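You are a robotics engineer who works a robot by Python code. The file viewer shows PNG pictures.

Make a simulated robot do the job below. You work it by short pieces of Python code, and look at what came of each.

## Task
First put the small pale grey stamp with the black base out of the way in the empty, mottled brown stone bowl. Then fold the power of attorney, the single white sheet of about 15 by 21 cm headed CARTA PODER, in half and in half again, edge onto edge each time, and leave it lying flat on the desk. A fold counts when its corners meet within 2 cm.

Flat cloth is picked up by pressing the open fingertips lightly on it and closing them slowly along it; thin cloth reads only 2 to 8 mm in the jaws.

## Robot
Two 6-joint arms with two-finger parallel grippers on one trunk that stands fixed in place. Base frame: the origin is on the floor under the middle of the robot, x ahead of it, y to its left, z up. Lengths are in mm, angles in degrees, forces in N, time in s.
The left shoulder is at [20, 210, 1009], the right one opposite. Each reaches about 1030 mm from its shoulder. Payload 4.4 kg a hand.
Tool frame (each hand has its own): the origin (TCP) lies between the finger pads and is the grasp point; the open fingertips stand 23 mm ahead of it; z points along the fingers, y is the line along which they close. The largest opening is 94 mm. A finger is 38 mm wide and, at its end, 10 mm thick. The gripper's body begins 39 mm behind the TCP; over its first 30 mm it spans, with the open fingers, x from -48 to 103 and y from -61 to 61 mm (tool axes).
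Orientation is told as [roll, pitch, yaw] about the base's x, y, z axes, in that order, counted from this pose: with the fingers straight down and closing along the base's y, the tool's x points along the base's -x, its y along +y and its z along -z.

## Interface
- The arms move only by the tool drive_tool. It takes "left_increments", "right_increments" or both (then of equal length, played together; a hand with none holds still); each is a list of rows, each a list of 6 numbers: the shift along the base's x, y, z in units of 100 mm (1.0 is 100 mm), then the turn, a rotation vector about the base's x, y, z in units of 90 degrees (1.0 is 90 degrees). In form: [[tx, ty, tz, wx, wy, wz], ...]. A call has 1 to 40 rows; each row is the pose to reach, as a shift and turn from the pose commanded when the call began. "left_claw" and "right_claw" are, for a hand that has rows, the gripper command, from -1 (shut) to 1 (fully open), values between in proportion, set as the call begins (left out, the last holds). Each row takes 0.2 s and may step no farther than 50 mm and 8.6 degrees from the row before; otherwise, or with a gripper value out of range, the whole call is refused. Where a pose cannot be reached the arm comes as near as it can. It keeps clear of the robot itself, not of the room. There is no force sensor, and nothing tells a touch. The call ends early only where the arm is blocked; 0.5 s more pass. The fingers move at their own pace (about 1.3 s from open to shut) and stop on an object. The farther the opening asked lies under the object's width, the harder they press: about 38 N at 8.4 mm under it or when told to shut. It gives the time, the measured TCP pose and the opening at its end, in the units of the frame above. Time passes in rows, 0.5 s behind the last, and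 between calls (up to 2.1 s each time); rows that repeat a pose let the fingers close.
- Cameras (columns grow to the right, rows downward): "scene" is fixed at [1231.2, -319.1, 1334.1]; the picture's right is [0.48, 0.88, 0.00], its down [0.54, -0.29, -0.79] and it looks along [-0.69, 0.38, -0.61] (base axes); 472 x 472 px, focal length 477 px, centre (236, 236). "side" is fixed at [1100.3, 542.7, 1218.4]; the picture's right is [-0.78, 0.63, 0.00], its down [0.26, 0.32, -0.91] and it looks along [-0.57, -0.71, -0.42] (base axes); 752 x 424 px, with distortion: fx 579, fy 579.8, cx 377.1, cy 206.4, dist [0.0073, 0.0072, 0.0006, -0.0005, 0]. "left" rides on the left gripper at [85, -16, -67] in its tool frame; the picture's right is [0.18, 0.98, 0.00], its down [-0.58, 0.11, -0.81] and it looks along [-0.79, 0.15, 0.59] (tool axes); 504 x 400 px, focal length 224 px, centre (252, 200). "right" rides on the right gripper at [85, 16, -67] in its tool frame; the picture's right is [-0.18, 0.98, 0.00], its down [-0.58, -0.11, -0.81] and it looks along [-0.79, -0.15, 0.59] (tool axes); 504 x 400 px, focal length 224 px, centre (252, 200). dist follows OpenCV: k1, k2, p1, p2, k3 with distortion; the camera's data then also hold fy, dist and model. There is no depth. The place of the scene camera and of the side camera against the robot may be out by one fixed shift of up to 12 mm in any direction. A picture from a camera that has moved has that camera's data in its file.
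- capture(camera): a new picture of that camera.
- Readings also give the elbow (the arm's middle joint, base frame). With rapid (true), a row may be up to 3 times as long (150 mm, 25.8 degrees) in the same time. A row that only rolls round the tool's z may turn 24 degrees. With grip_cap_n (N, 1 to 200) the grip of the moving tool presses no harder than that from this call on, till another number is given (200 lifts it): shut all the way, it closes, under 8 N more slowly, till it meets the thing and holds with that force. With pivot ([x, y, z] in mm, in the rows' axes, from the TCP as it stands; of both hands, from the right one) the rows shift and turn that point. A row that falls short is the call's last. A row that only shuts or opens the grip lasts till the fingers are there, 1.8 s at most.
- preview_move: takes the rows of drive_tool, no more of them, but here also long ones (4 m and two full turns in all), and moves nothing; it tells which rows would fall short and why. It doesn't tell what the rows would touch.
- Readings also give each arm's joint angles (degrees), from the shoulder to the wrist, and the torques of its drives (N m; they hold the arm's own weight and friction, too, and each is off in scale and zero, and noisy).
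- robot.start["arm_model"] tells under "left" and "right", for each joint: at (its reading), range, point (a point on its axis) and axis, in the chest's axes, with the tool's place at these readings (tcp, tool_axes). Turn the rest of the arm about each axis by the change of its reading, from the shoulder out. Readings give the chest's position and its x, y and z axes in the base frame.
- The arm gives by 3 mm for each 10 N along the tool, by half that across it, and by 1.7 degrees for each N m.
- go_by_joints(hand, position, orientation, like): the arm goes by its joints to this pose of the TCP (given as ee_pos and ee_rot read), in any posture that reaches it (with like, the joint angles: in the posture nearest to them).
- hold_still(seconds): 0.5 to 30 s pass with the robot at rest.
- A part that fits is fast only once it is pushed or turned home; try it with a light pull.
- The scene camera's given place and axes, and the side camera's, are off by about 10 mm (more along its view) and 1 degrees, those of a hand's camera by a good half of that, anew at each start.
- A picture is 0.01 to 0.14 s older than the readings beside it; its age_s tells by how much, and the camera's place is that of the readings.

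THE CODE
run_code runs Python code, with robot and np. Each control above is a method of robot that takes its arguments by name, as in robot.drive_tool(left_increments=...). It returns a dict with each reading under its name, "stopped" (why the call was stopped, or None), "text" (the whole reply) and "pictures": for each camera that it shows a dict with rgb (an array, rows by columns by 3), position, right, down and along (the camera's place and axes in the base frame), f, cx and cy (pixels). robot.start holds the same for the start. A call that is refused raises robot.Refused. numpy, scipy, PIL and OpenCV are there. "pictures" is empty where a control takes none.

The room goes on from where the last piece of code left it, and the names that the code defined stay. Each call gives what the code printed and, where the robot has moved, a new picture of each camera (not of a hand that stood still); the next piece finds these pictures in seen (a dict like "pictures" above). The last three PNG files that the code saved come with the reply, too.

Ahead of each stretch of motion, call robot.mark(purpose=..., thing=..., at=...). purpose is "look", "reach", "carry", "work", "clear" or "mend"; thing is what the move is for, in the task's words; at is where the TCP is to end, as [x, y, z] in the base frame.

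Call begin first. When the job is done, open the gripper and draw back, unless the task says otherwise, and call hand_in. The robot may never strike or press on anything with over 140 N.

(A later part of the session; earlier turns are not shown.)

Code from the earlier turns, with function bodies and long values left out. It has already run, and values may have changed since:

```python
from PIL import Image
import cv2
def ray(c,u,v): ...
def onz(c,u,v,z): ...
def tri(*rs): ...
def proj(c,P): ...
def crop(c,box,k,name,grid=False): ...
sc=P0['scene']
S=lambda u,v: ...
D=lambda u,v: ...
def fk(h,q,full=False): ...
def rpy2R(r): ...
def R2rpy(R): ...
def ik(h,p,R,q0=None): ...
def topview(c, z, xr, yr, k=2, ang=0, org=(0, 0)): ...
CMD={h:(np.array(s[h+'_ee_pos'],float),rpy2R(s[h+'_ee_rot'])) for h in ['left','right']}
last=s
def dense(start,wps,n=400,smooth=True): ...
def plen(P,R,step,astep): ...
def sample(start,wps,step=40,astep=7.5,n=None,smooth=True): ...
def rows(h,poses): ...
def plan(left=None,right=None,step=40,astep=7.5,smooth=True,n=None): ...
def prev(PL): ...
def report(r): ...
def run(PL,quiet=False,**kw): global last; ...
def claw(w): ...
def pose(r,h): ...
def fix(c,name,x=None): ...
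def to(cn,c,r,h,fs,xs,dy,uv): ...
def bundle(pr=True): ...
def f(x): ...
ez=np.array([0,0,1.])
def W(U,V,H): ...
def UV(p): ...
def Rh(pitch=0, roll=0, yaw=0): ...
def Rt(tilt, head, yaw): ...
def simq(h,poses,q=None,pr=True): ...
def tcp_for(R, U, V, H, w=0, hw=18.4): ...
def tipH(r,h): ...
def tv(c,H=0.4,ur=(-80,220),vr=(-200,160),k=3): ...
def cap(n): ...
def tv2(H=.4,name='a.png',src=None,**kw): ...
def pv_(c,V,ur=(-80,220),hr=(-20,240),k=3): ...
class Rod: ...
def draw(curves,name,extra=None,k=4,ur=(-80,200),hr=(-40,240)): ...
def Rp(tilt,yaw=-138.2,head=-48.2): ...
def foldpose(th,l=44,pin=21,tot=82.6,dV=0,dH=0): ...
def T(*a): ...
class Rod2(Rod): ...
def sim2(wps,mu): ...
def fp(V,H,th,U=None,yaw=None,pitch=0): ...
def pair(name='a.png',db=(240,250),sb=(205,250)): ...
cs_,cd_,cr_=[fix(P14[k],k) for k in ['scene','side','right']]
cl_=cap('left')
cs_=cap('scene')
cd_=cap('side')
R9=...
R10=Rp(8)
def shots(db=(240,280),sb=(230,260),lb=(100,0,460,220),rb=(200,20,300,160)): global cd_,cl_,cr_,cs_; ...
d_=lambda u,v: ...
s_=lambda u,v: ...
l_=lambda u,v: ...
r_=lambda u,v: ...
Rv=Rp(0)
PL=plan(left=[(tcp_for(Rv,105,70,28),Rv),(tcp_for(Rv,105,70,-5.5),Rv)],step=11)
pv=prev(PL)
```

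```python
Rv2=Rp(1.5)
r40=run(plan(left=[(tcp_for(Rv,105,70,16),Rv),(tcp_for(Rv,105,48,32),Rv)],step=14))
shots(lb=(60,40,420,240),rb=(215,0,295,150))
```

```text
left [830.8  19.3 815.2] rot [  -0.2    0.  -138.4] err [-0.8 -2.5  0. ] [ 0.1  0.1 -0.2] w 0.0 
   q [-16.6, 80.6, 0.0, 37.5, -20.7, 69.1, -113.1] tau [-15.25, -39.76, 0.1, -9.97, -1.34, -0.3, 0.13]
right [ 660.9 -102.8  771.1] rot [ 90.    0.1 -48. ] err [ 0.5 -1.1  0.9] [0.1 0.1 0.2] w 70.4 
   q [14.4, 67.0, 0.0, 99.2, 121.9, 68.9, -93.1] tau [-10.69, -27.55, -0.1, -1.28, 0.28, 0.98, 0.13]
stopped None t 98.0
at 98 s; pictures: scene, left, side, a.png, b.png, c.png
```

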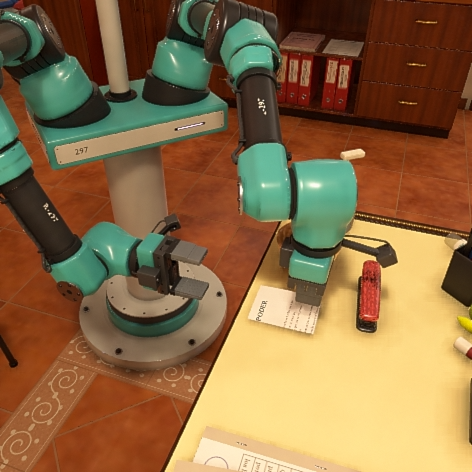

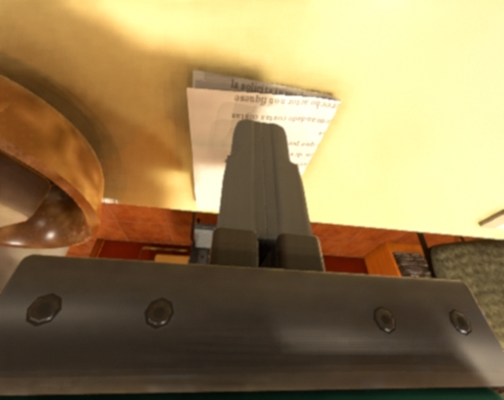

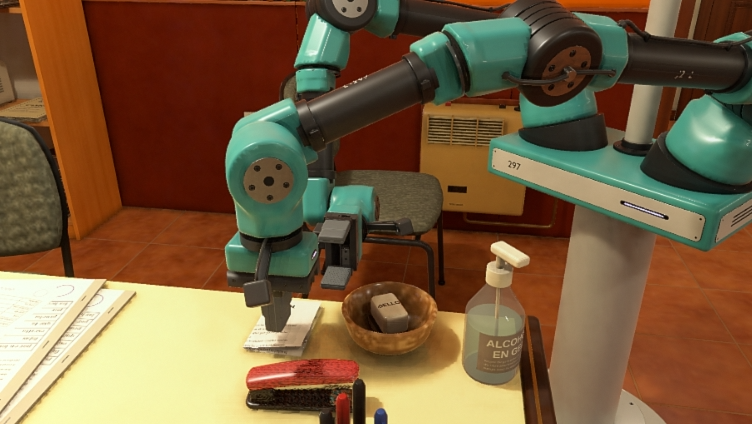

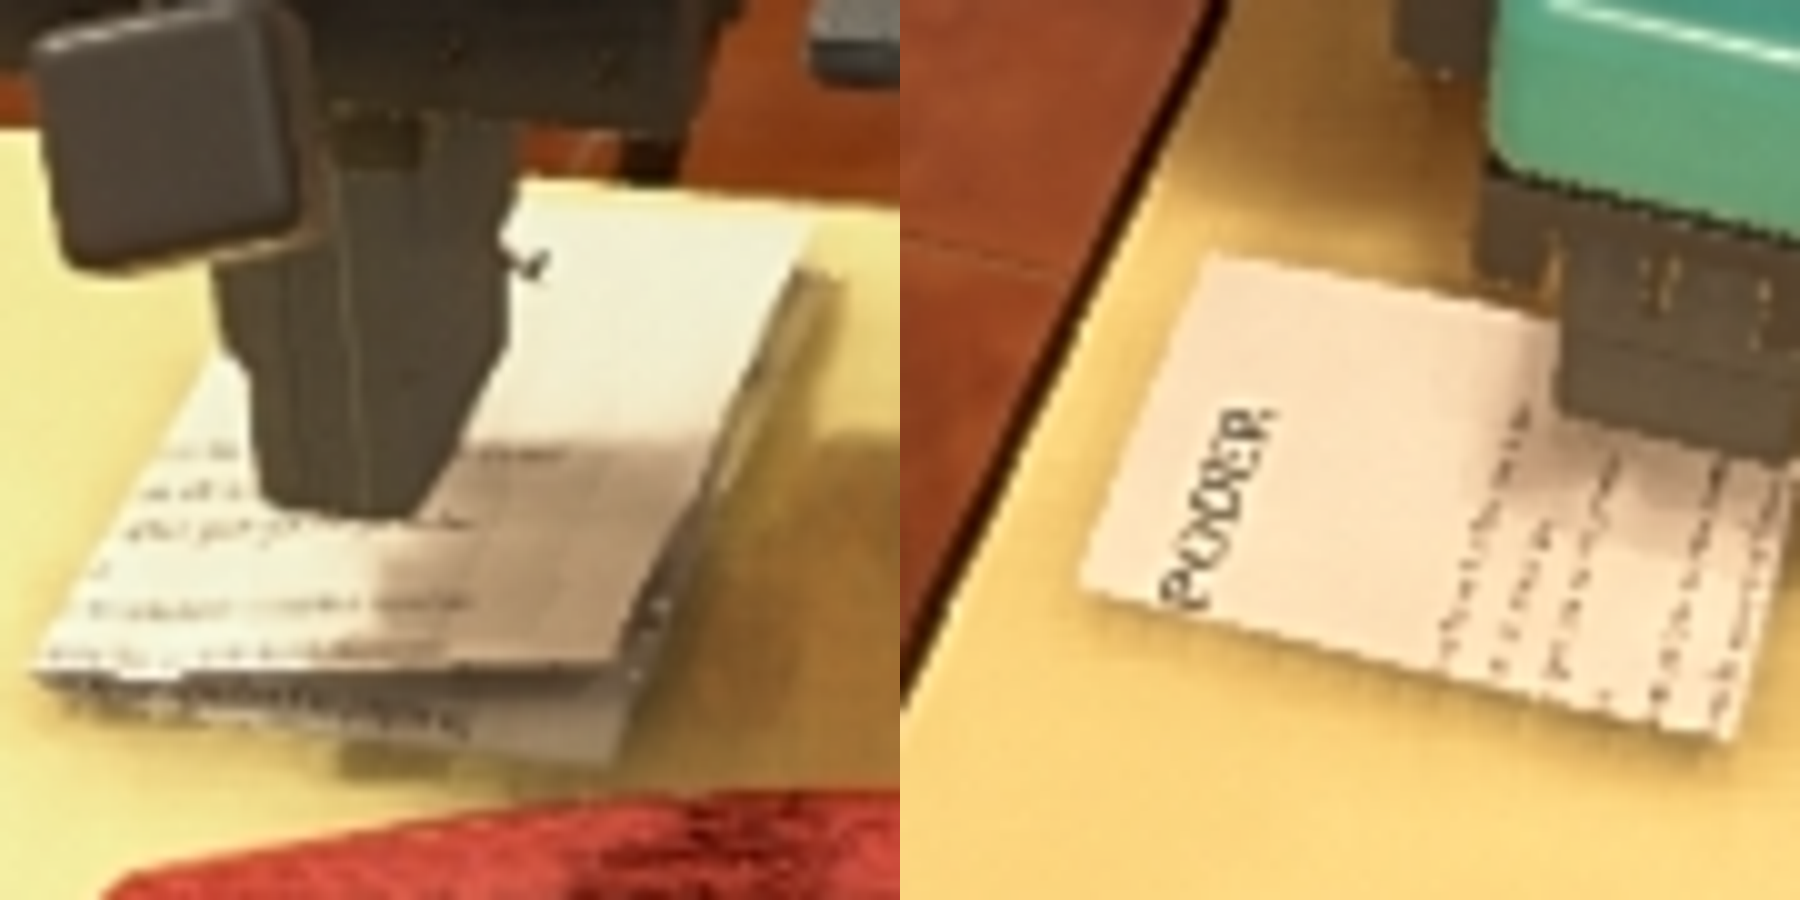

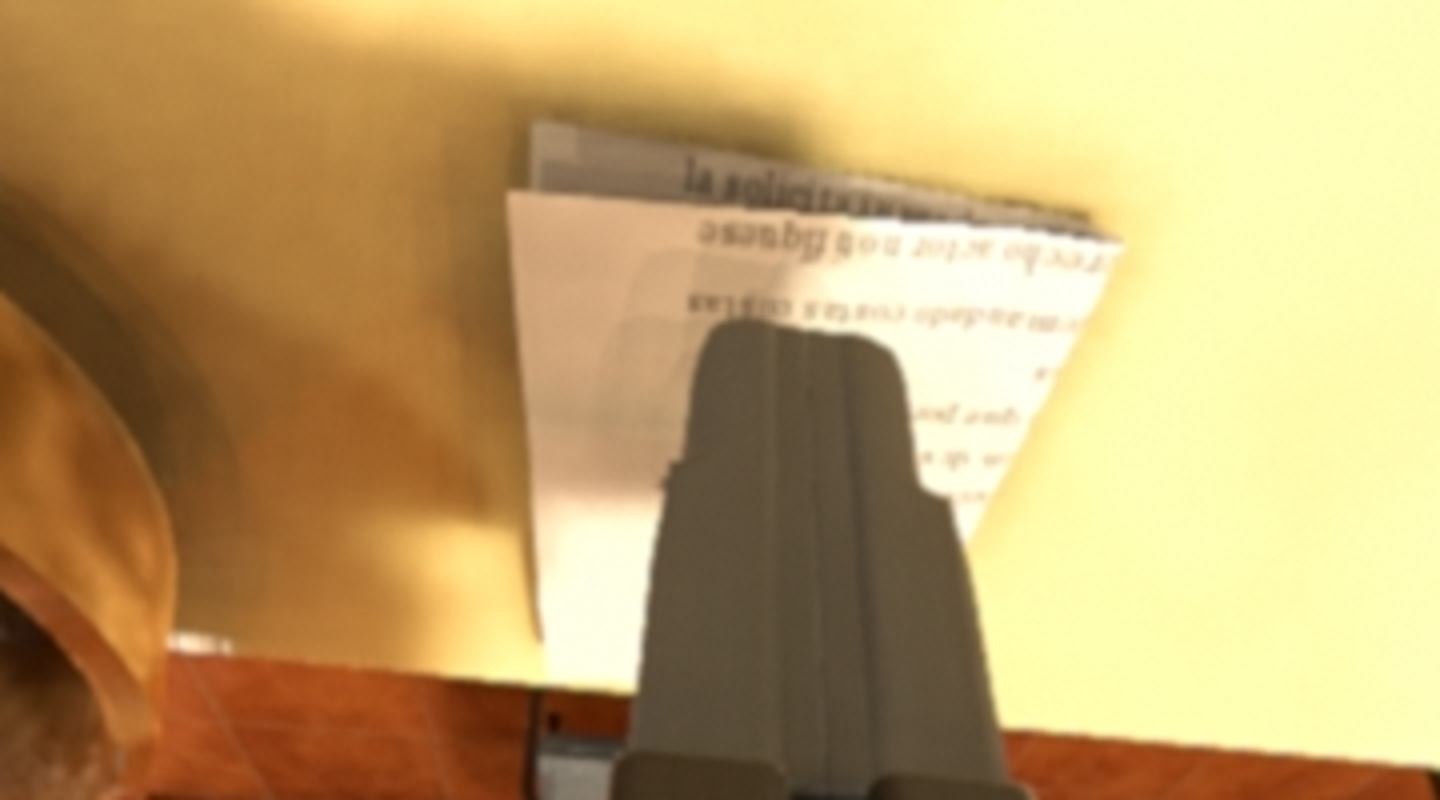

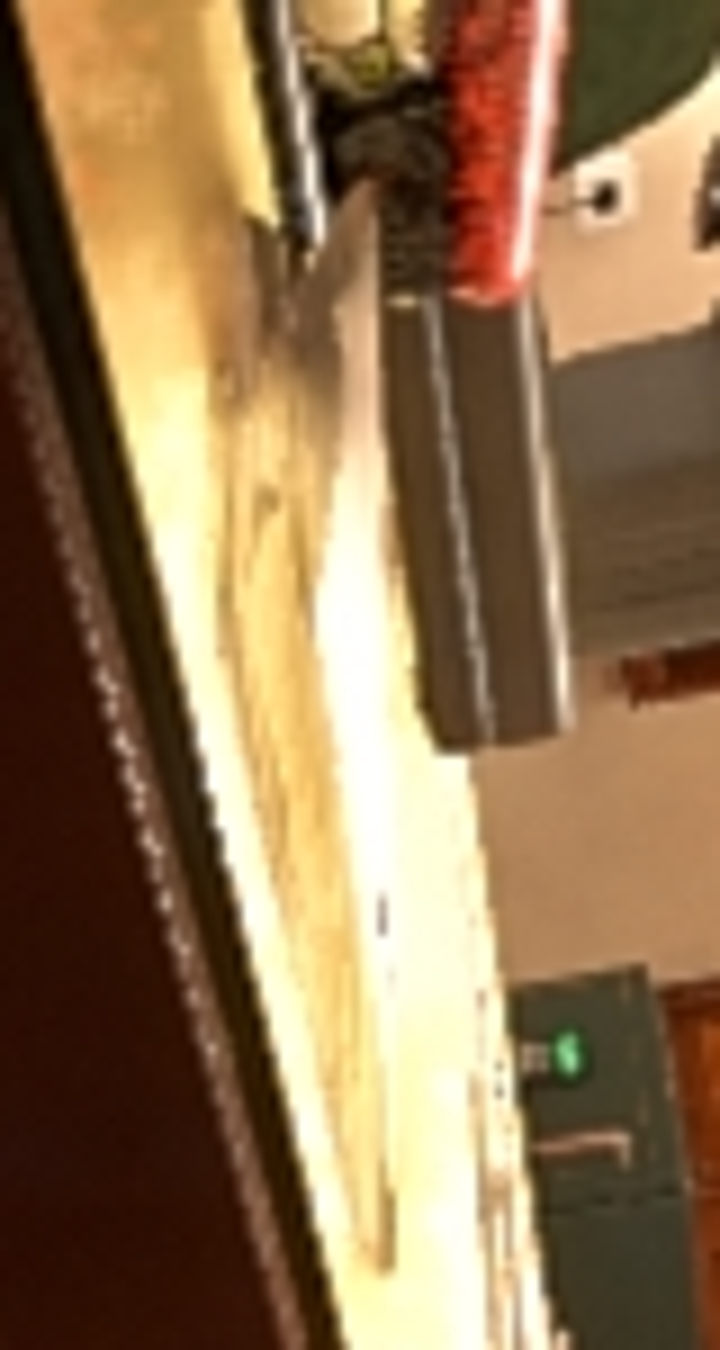

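```python
a=(tcp_for(Rv,106,47,-5.5),Rv)
seq=sample(CMD['left'],[a],step=11)+[a]
seq+=sample(a,[(tcp_for(Rv,106,47,18),Rv),(tcp_for(Rp(3),100,42,40),Rp(3))],step=14)
PL={'left':seq}; pv=prev(PL)
if 'every row is in reach' in pv['text']:
    r41=run(PL); shots(lb=(60,30,420,230),rb=(215,0,295,150))
```

```text
every row is in reach
left [837.3   7.5 825. ] rot [   3.    -0.1 -138.4] err [-0.4  0.   1.3] [-0.1  0.1 -0.2] w 0.0 
   q [-17.2, 81.2, 0.0, 34.8, -18.7, 68.6, -113.9] tau [-16.08, -38.99, 0.07, -9.66, -1.32, -0.35, 0.07]
right [ 660.9 -102.8  771.1] rot [ 90.    0.1 -48. ] err [ 0.5 -1.1  0.9] [0.1 0.1 0.2] w 70.4 
   q [14.4, 67.0, 0.0, 99.2, 121.9, 68.9, -93.1] tau [-10.22, -27.09, -0.18, -0.85, 0.33, 0.85, 0.02]
stopped None t 101.0
at 101 s; pictures: scene, left, side, a.png, b.png, c.png
```

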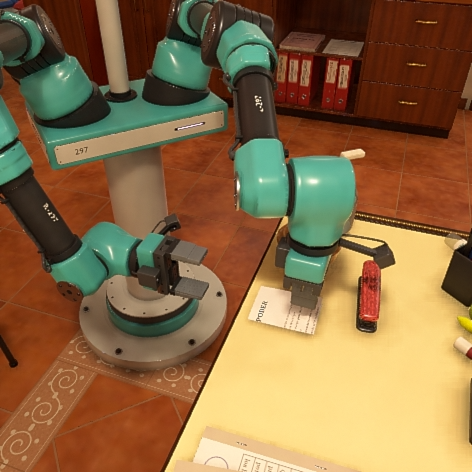

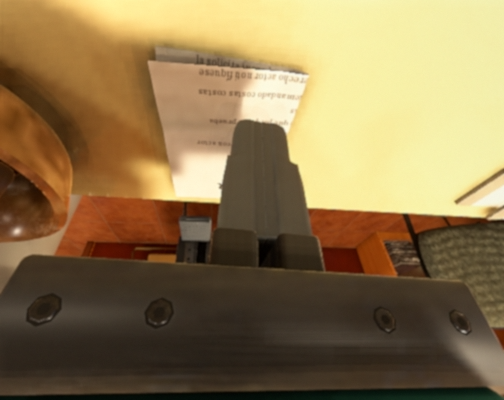

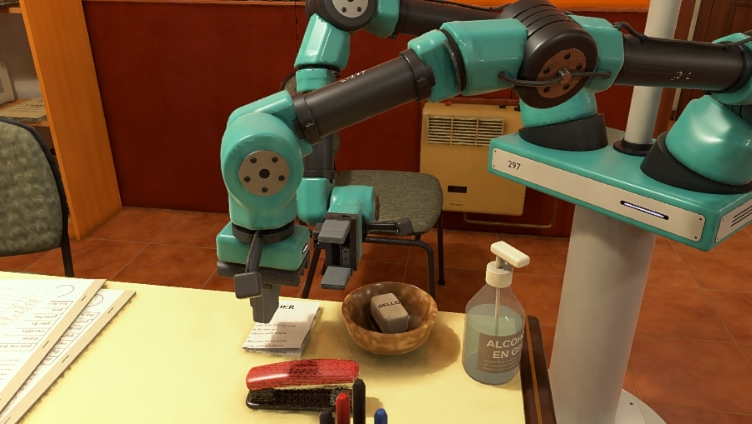

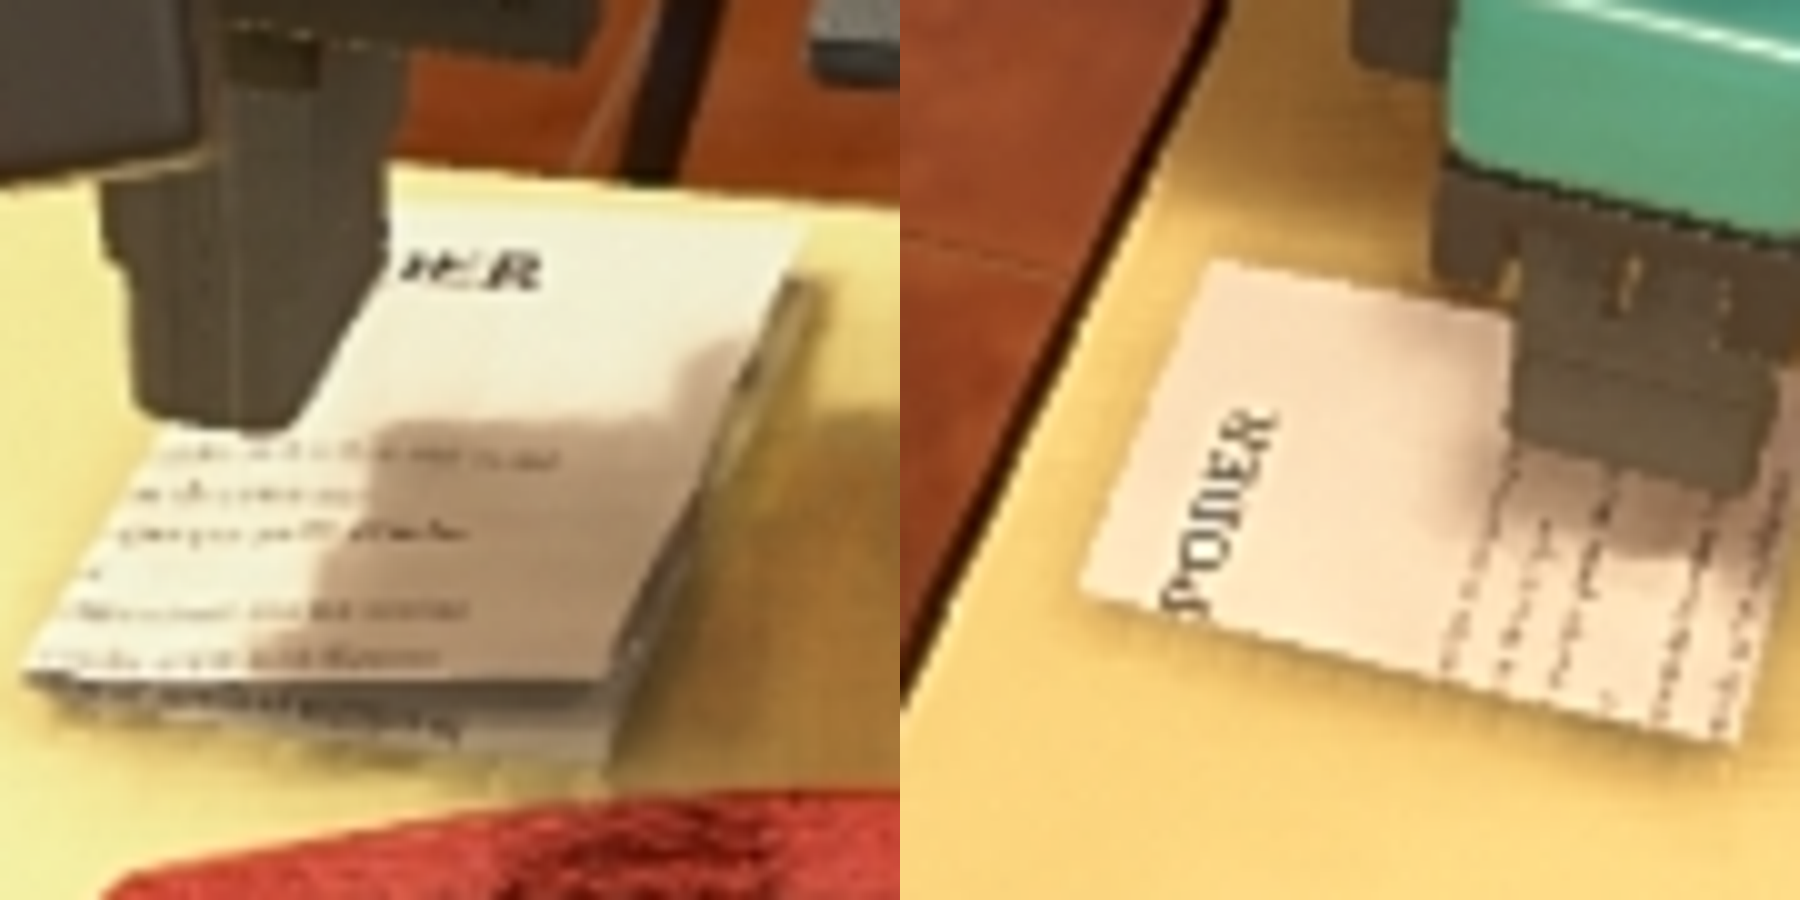

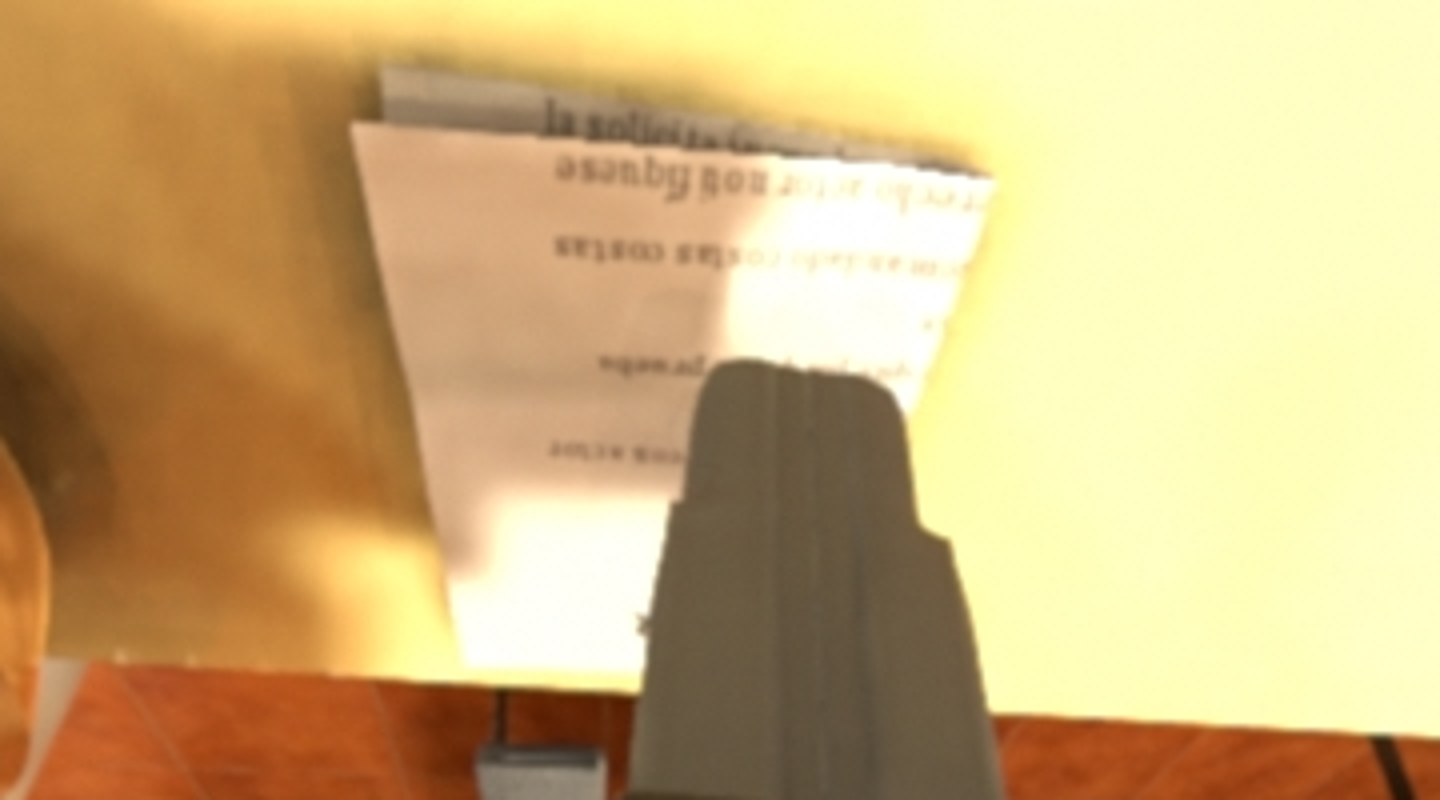

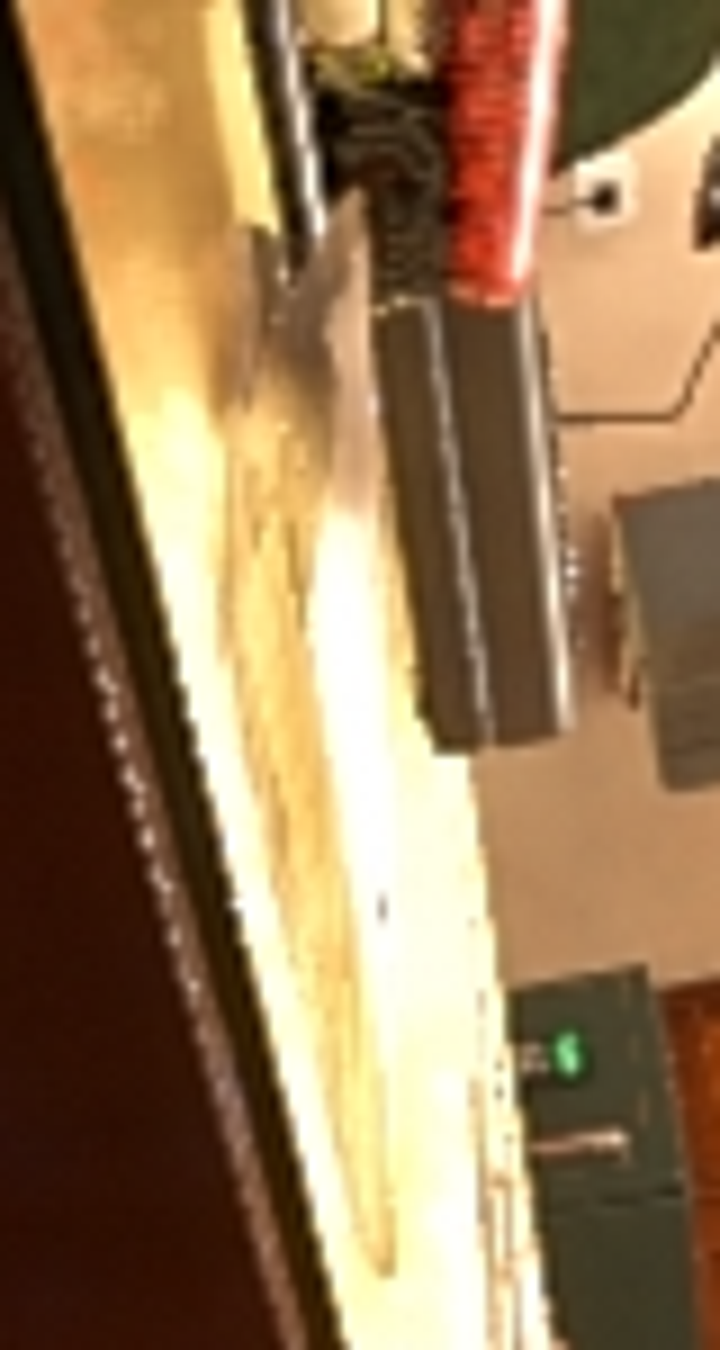

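```python
d_=lambda u,v:(cd_,240+u/10,280+v/10); s_=lambda u,v:(cs_,230+(u-900)/10,260+v/10); l_=lambda u,v:(cl_,60+u/4,30+v/4); r_=lambda u,v:(cr_,215+u/9,v/9)
print('top far',T(d_(606,680),l_(350,124),r_(358,183)))
print('base far',T(d_(608,768),l_(380,65),r_(248,226)))
print('top near',T(d_(808,228),s_(1212,256),l_(465,665)))
print('crease far',T(d_(20,676),s_(1738,745),l_(996,177)))
print('crease near',T(s_(1079,590),r_(385,1275)))
```

```text
top far (array([121.7,  79. ,  13.3]), [0.8, 1.8, 2.0])
base far (array([121.7,  78.2,  -0.2]), [0.5, 1.2, 1.3])
top near (array([18.2, 77.4,  7.7]), [0.3, 1.0, 0.8])
crease far (array([123.2,   5.9,   5.3]), [0.6, 0.7, 1.1])
crease near (array([18.7,  6. ,  1.6]), [0.8, 0.8])
at 101 s; pictures: none, as the robot has not moved
```

```python
Ra=Rp(2.5); a=(tcp_for(Ra,106,36,-5.5)+0*ez,Ra)
C=np.array([[sx*18.4,sy*10,23] for sx in(-1,1) for sy in(-1,1)])
def face(R,U,V,H):
    P=C@R.T; m=P.mean(0); m[2]=P[:,2].min(); return (W(U,V,H)-m,R)
a=face(Ra,106,26,-5.5); b=face(Rv,57,14,-5.5)
robot.mark(purpose='work',thing='press the rest of the creases flat',at=[float(x) for x in b[0]])
seq=sample(CMD['left'],[face(Ra,106,26,18),a],step=12)+[a]
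seq+=sample(a,[face(Ra,106,26,12),face(Rp(1),82,20,22),face(Rv,57,14,12),b],step=14)+[b]
seq+=sample(b,[face(Rv,57,14,16),face(Rv,66,45,48)],step=16)
o=simq('left',seq,pr=False); print(len(seq),o[:,3].min(),o[:,7].max())
PL={'left':seq}; pv=prev(PL)
if 'every row is in reach' in pv['text']:
    r42=run(PL); shots(lb=(60,0,420,200),rb=(215,0,295,150))
```

```text
24 22.303731734319626 3.0314098174593797e-12
every row is in reach
left [803.9  -7.3 832.1] rot [   0.    -0.3 -138.3] err [-0.6 -0.9  0.9] [-0.2  0.2 -0.1] w 0.0 
   q [-19.2, 75.6, 0.0, 48.2, -20.7, 64.5, -108.8] tau [-15.09, -38.69, -0.41, -9.28, -1.11, -0.09, 0.15]
right [ 660.9 -102.8  771.1] rot [ 90.    0.1 -48. ] err [ 0.5 -1.1  0.9] [0.1 0.1 0.2] w 70.4 
   q [14.4, 67.0, 0.0, 99.2, 121.9, 68.9, -93.0] tau [-10.13, -27.49, 0.03, -0.82, 0.31, 0.9, -0.01]
stopped None t 106.2
at 106 s; pictures: scene, left, side, a.png, b.png, c.png
```

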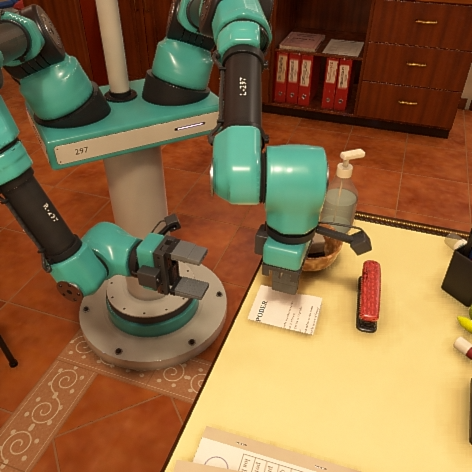

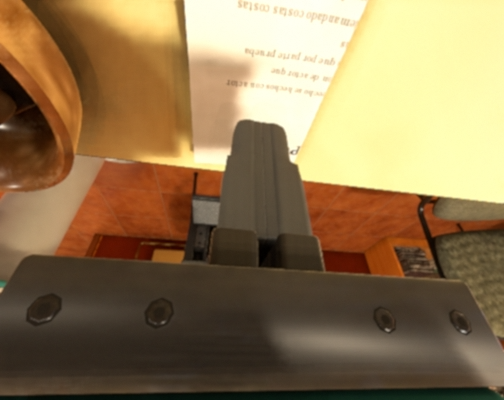

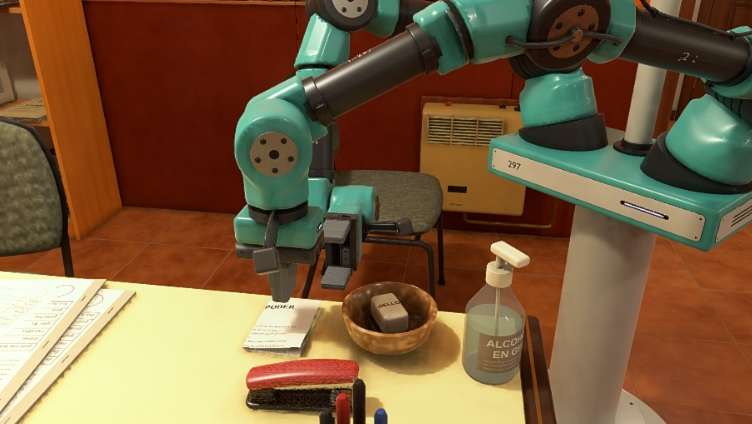

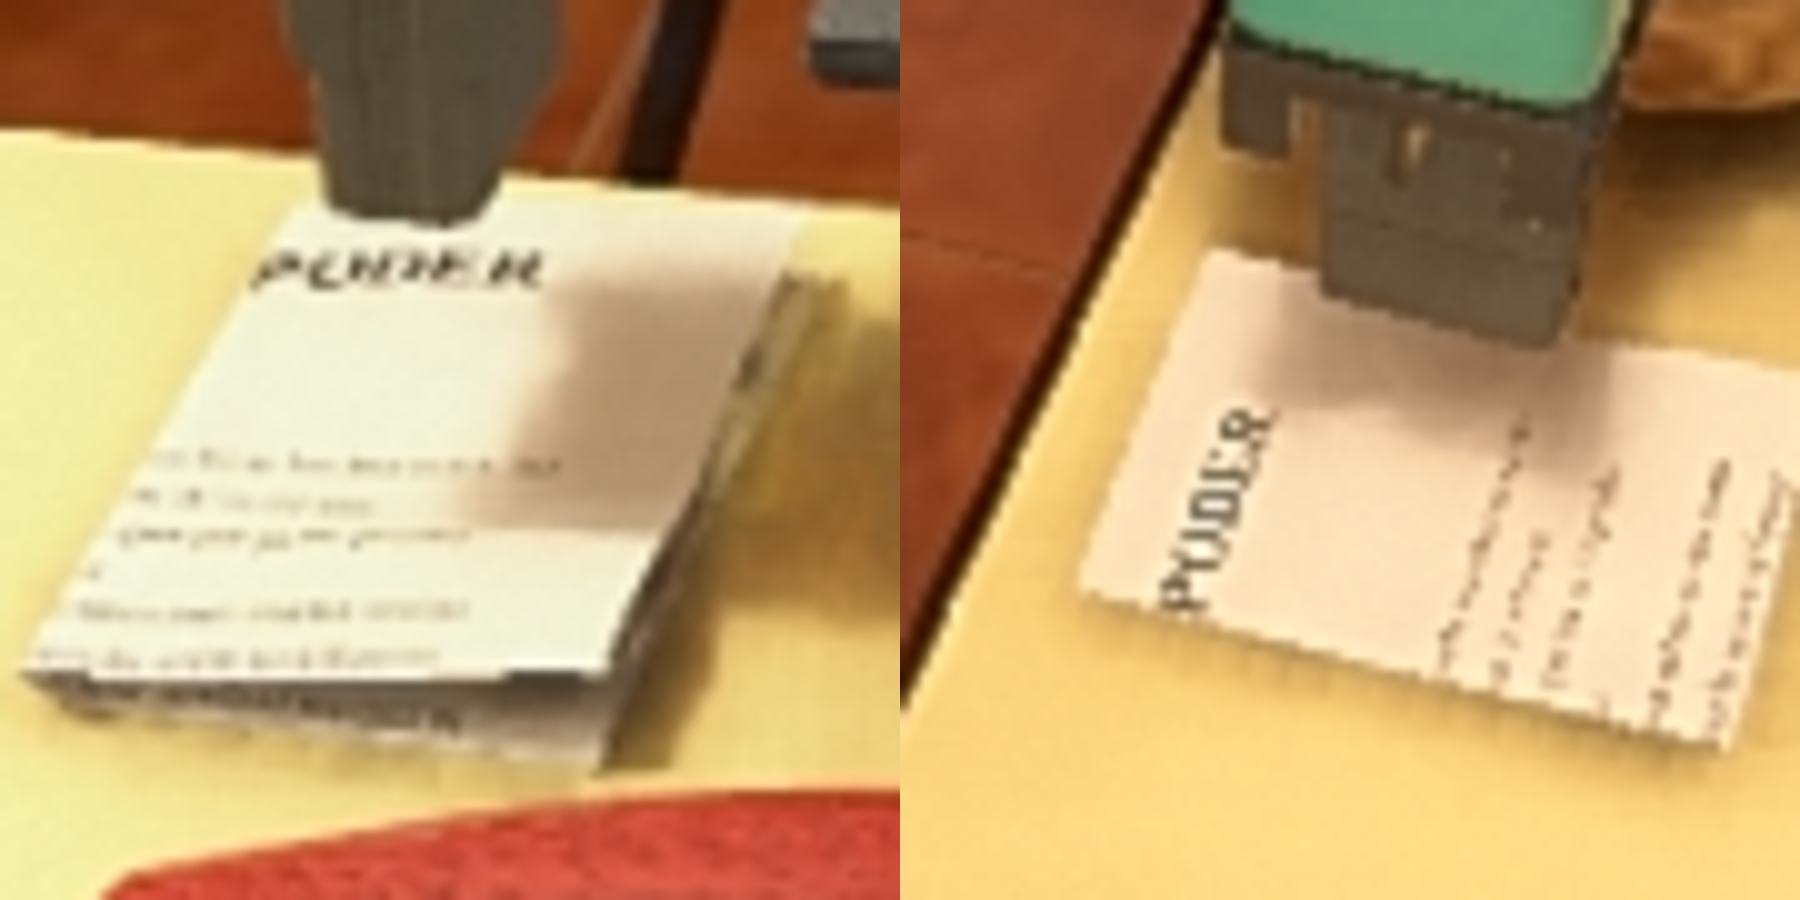

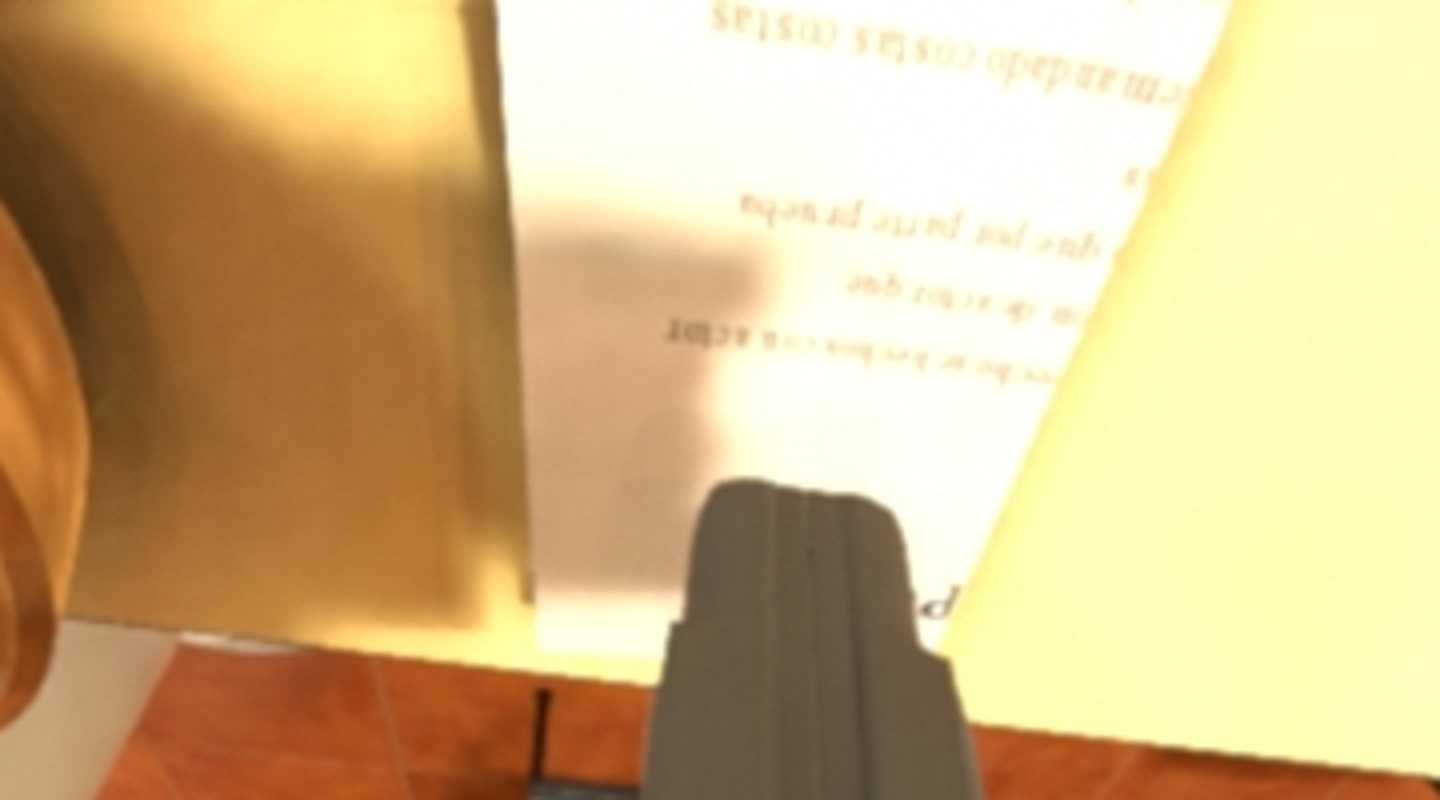

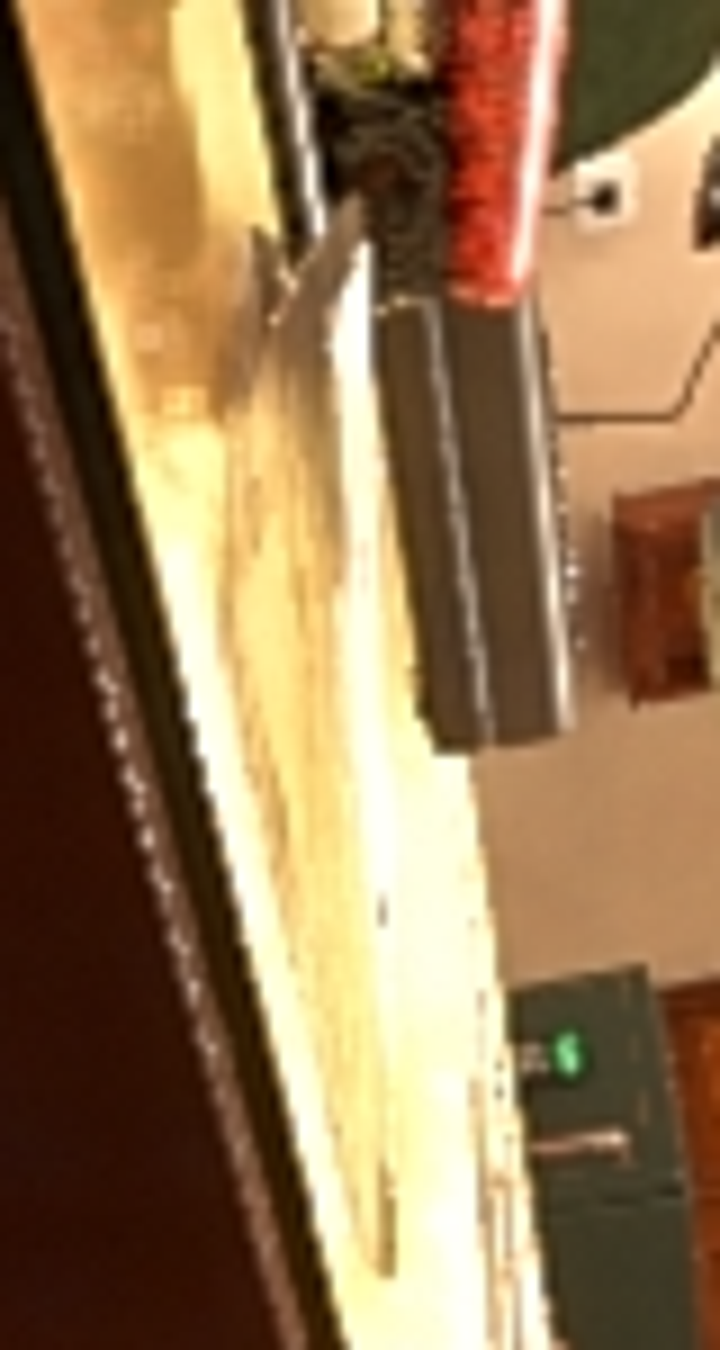

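```python
a=face(Rv,108,68,-6.0)
robot.mark(purpose='work',thing='smooth the folded sheet flat',at=[float(x) for x in a[0]])
seq=sample(CMD['left'],[face(Rv,98,63,32),face(Rv,108,68,16),a],step=14)+[a]*3
seq+=sample(a,[face(Rv,108,68,20),face(Rv,102,66,50)],step=16)
PL={'left':seq}; pv=prev(PL)
if 'every row is in reach' in pv['text']:
    r43=run(PL); shots(lb=(100,10,460,210),rb=(215,0,295,150))
```

```text
every row is in reach
left [817.2  31.5 835. ] rot [   0.    -0.3 -138.3] err [-0.2 -1.8  1.8] [-0.2  0.2 -0.1] w 0.0 
   q [-16.5, 75.0, 0.0, 46.9, -20.9, 65.4, -111.8] tau [-15.38, -38.4, 0.23, -10.49, -1.1, -0.28, 0.2]
right [ 660.9 -102.8  771.1] rot [ 90.    0.1 -48. ] err [ 0.5 -1.1  0.9] [0.1 0.1 0.2] w 70.4 
   q [14.4, 67.0, 0.0, 99.2, 121.9, 68.9, -93.1] tau [-10.42, -26.79, 0.02, -1.81, 0.39, 0.87, -0.05]
stopped None t 110.0
at 110 s; pictures: scene, left, side, a.png, b.png, c.png
```

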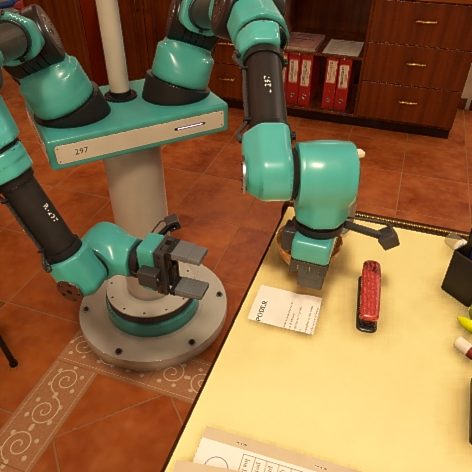

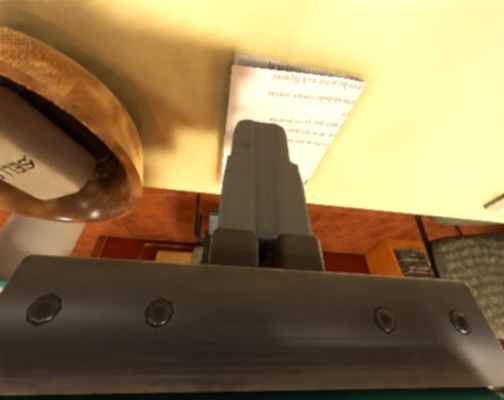

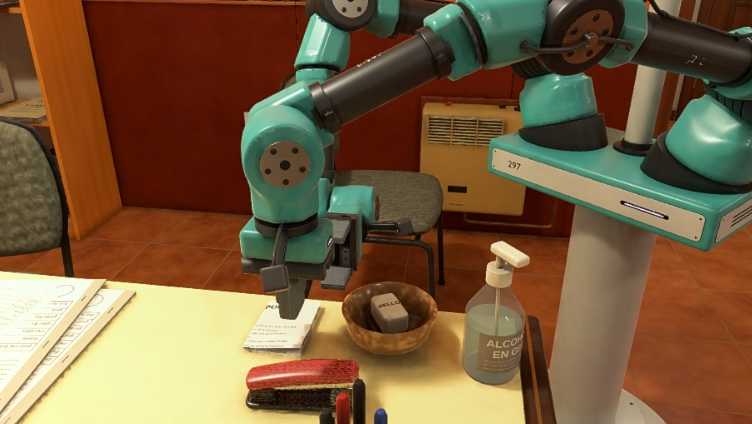

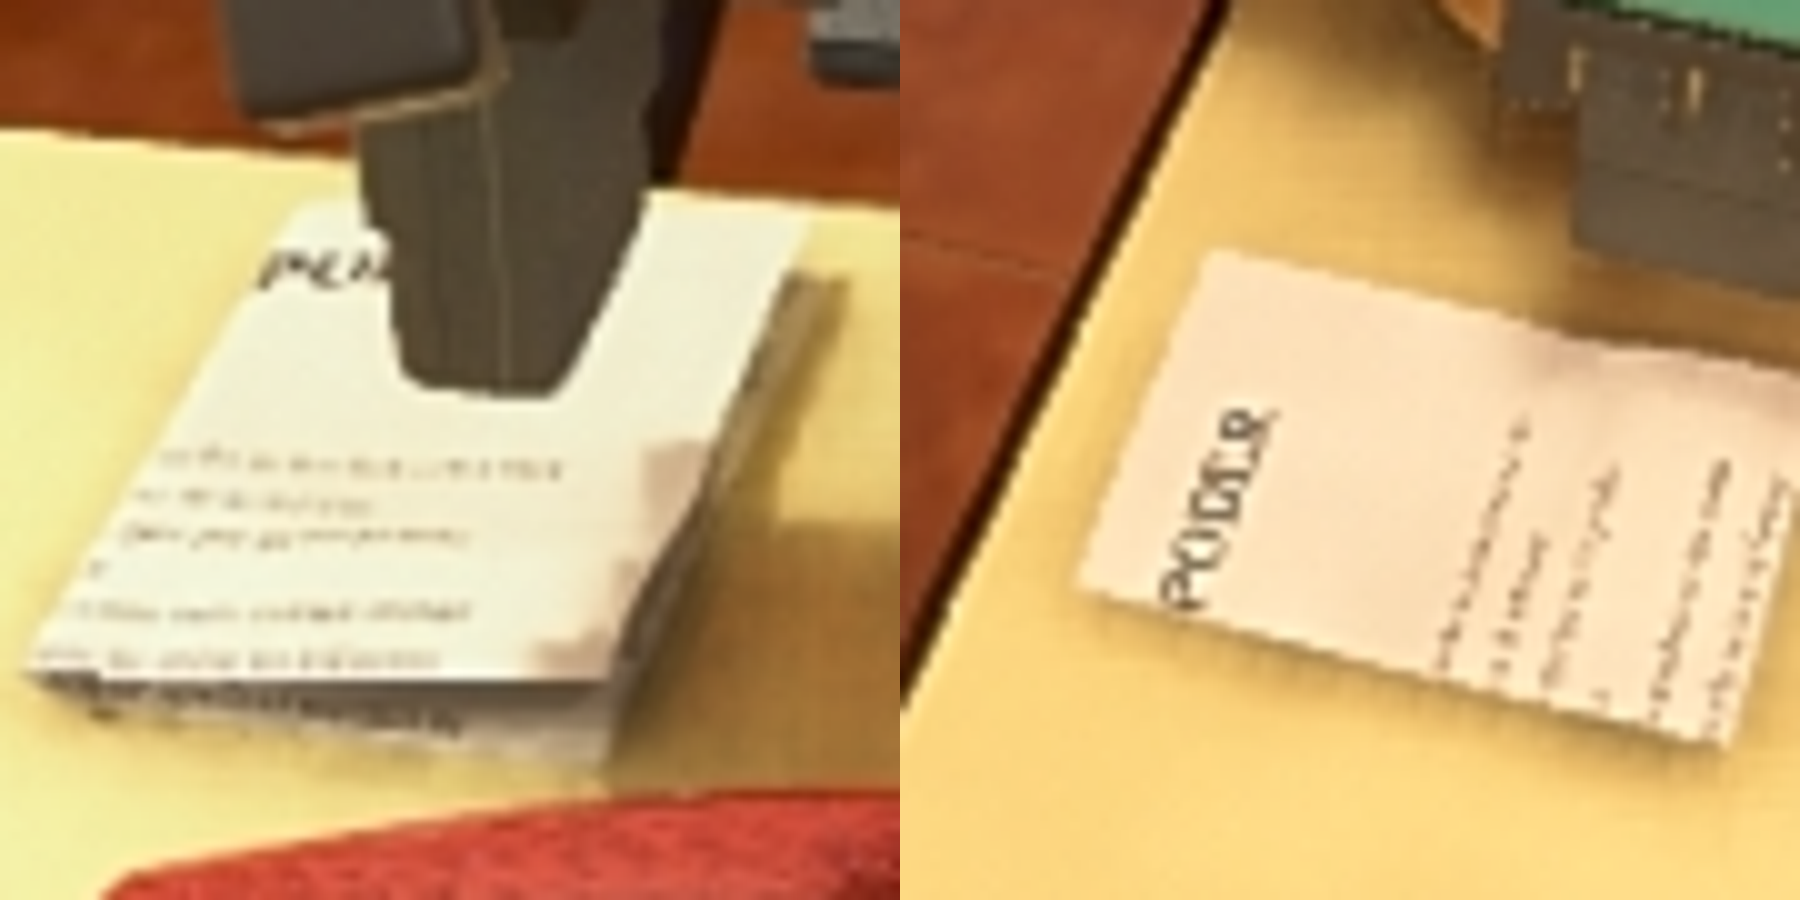

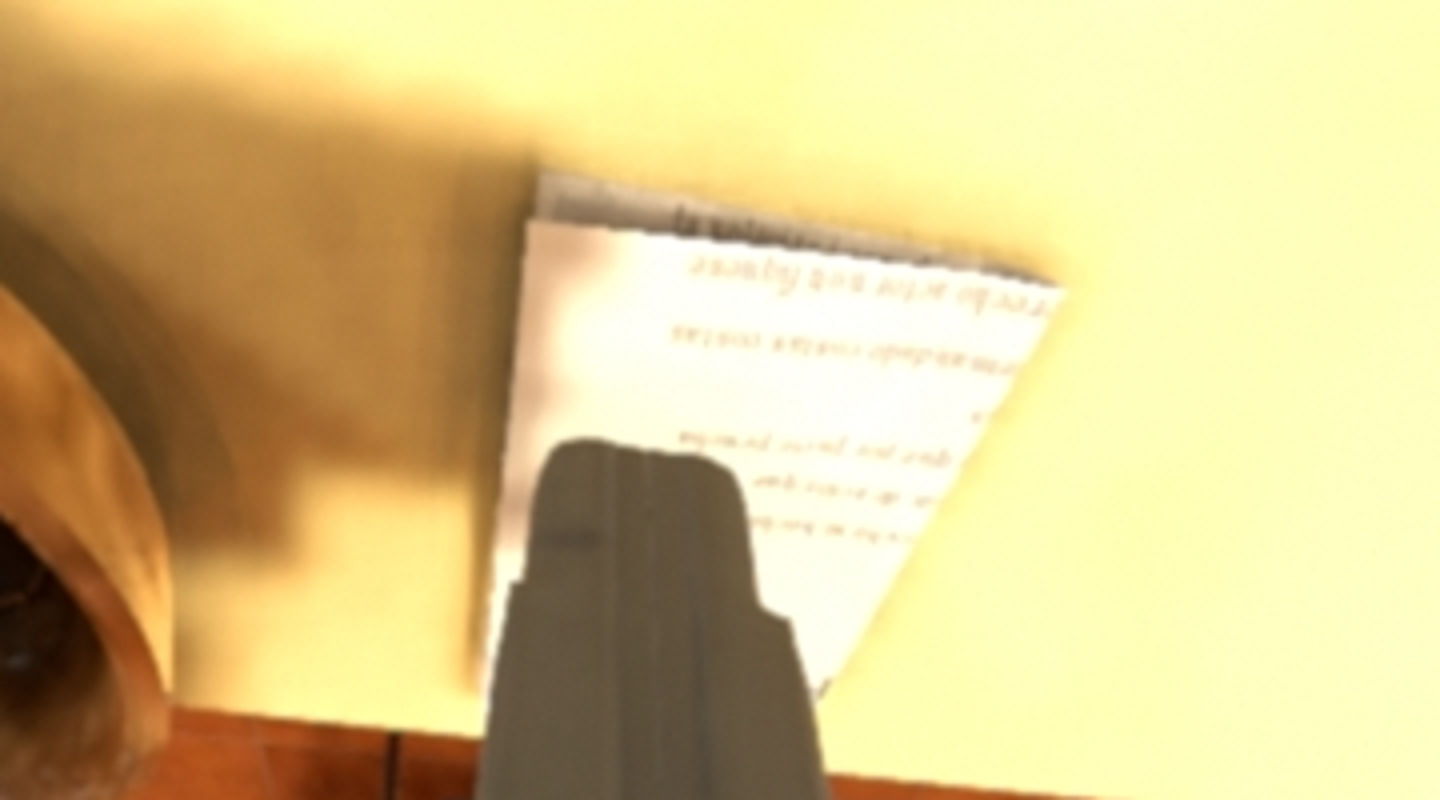

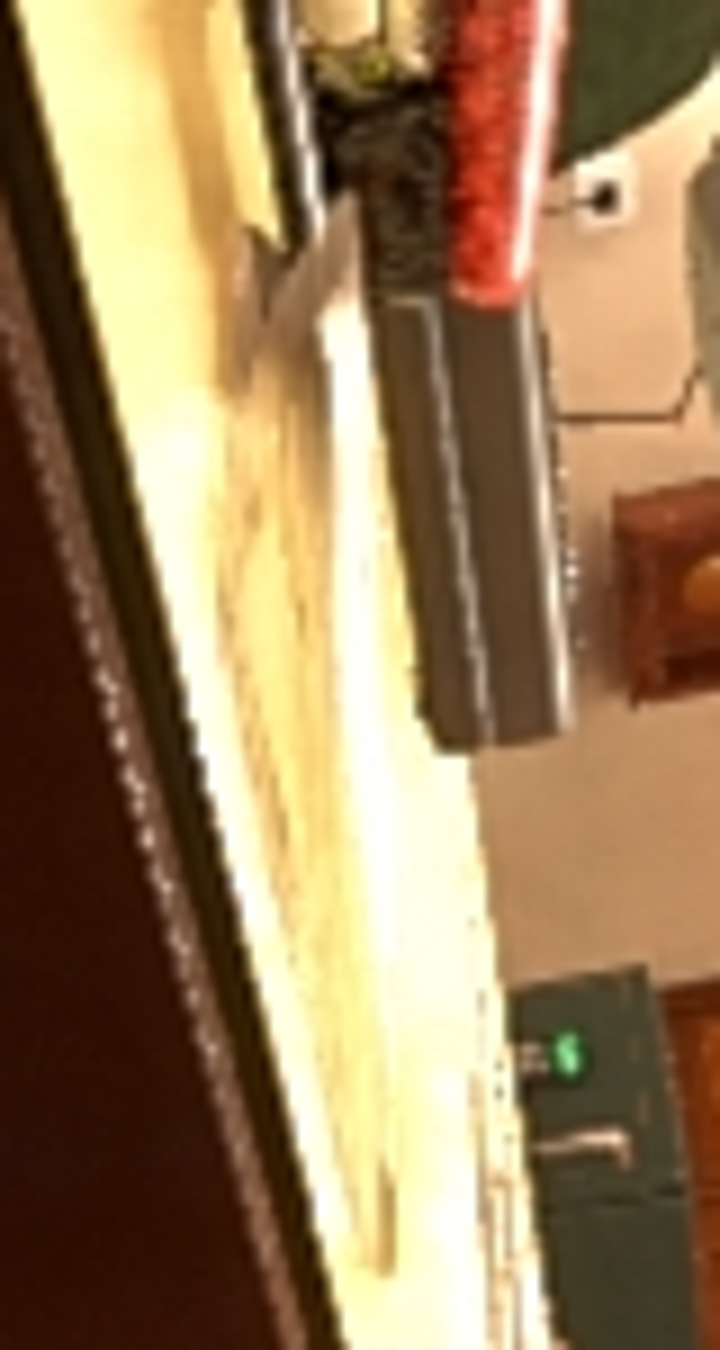

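```python
PL=plan(left=[face(Rv,90,72,110),face(Rv,0,110,210)],right=[(W(-175,10,50),Rh(5))],step=32)
pv=prev(PL)
if 'every row is in reach' in pv['text']:
    robot.mark(purpose='clear',thing='folded power of attorney',at=[float(x) for x in PL['left'][-1][0]])
    r44=run(PL,left_claw=1,right_claw=1)
    cs_=cap('scene'); cd_=cap('side')
    Image.fromarray(np.hstack([cv2.resize(sc['rgb'][130:472,180:472],None,fx=3,fy=3,interpolation=cv2.INTER_CUBIC),cv2.resize(cs_['rgb'][130:472,180:472],None,fx=3,fy=3,interpolation=cv2.INTER_CUBIC)])).save('a.png')
    crop(cd_,(230,265,450,375),7,'b.png')
    pair('c.png',db=(240,280),sb=(240,265))
```

```text
every row is in reach
left [711.8  -3.4 993.4] rot [   0.1    0.1 -138.2] err [-0.2 -1.5  0.2] [-0.  -0.1 -0. ] w 93.9 
   q [-25.5, 52.9, 0.0, 74.0, -20.3, 63.3, -101.9] tau [-12.92, -32.22, -0.61, -9.46, -1.1, -0.26, 0.07]
right [ 648.3 -193.9  810.2] rot [ 84.9  -0.2 -48. ] err [ 0.1 -0.8  0. ] [-0.2 -0.1  0.2] w 94.0 
   q [20.6, 57.1, 0.0, 102.6, 112.9, 62.5, -86.0] tau [-9.81, -27.12, -0.14, -2.5, 0.68, 1.05, 0.0]
stopped None t 112.2
at 112 s; pictures: scene, right, left, side, a.png, b.png, c.png
```

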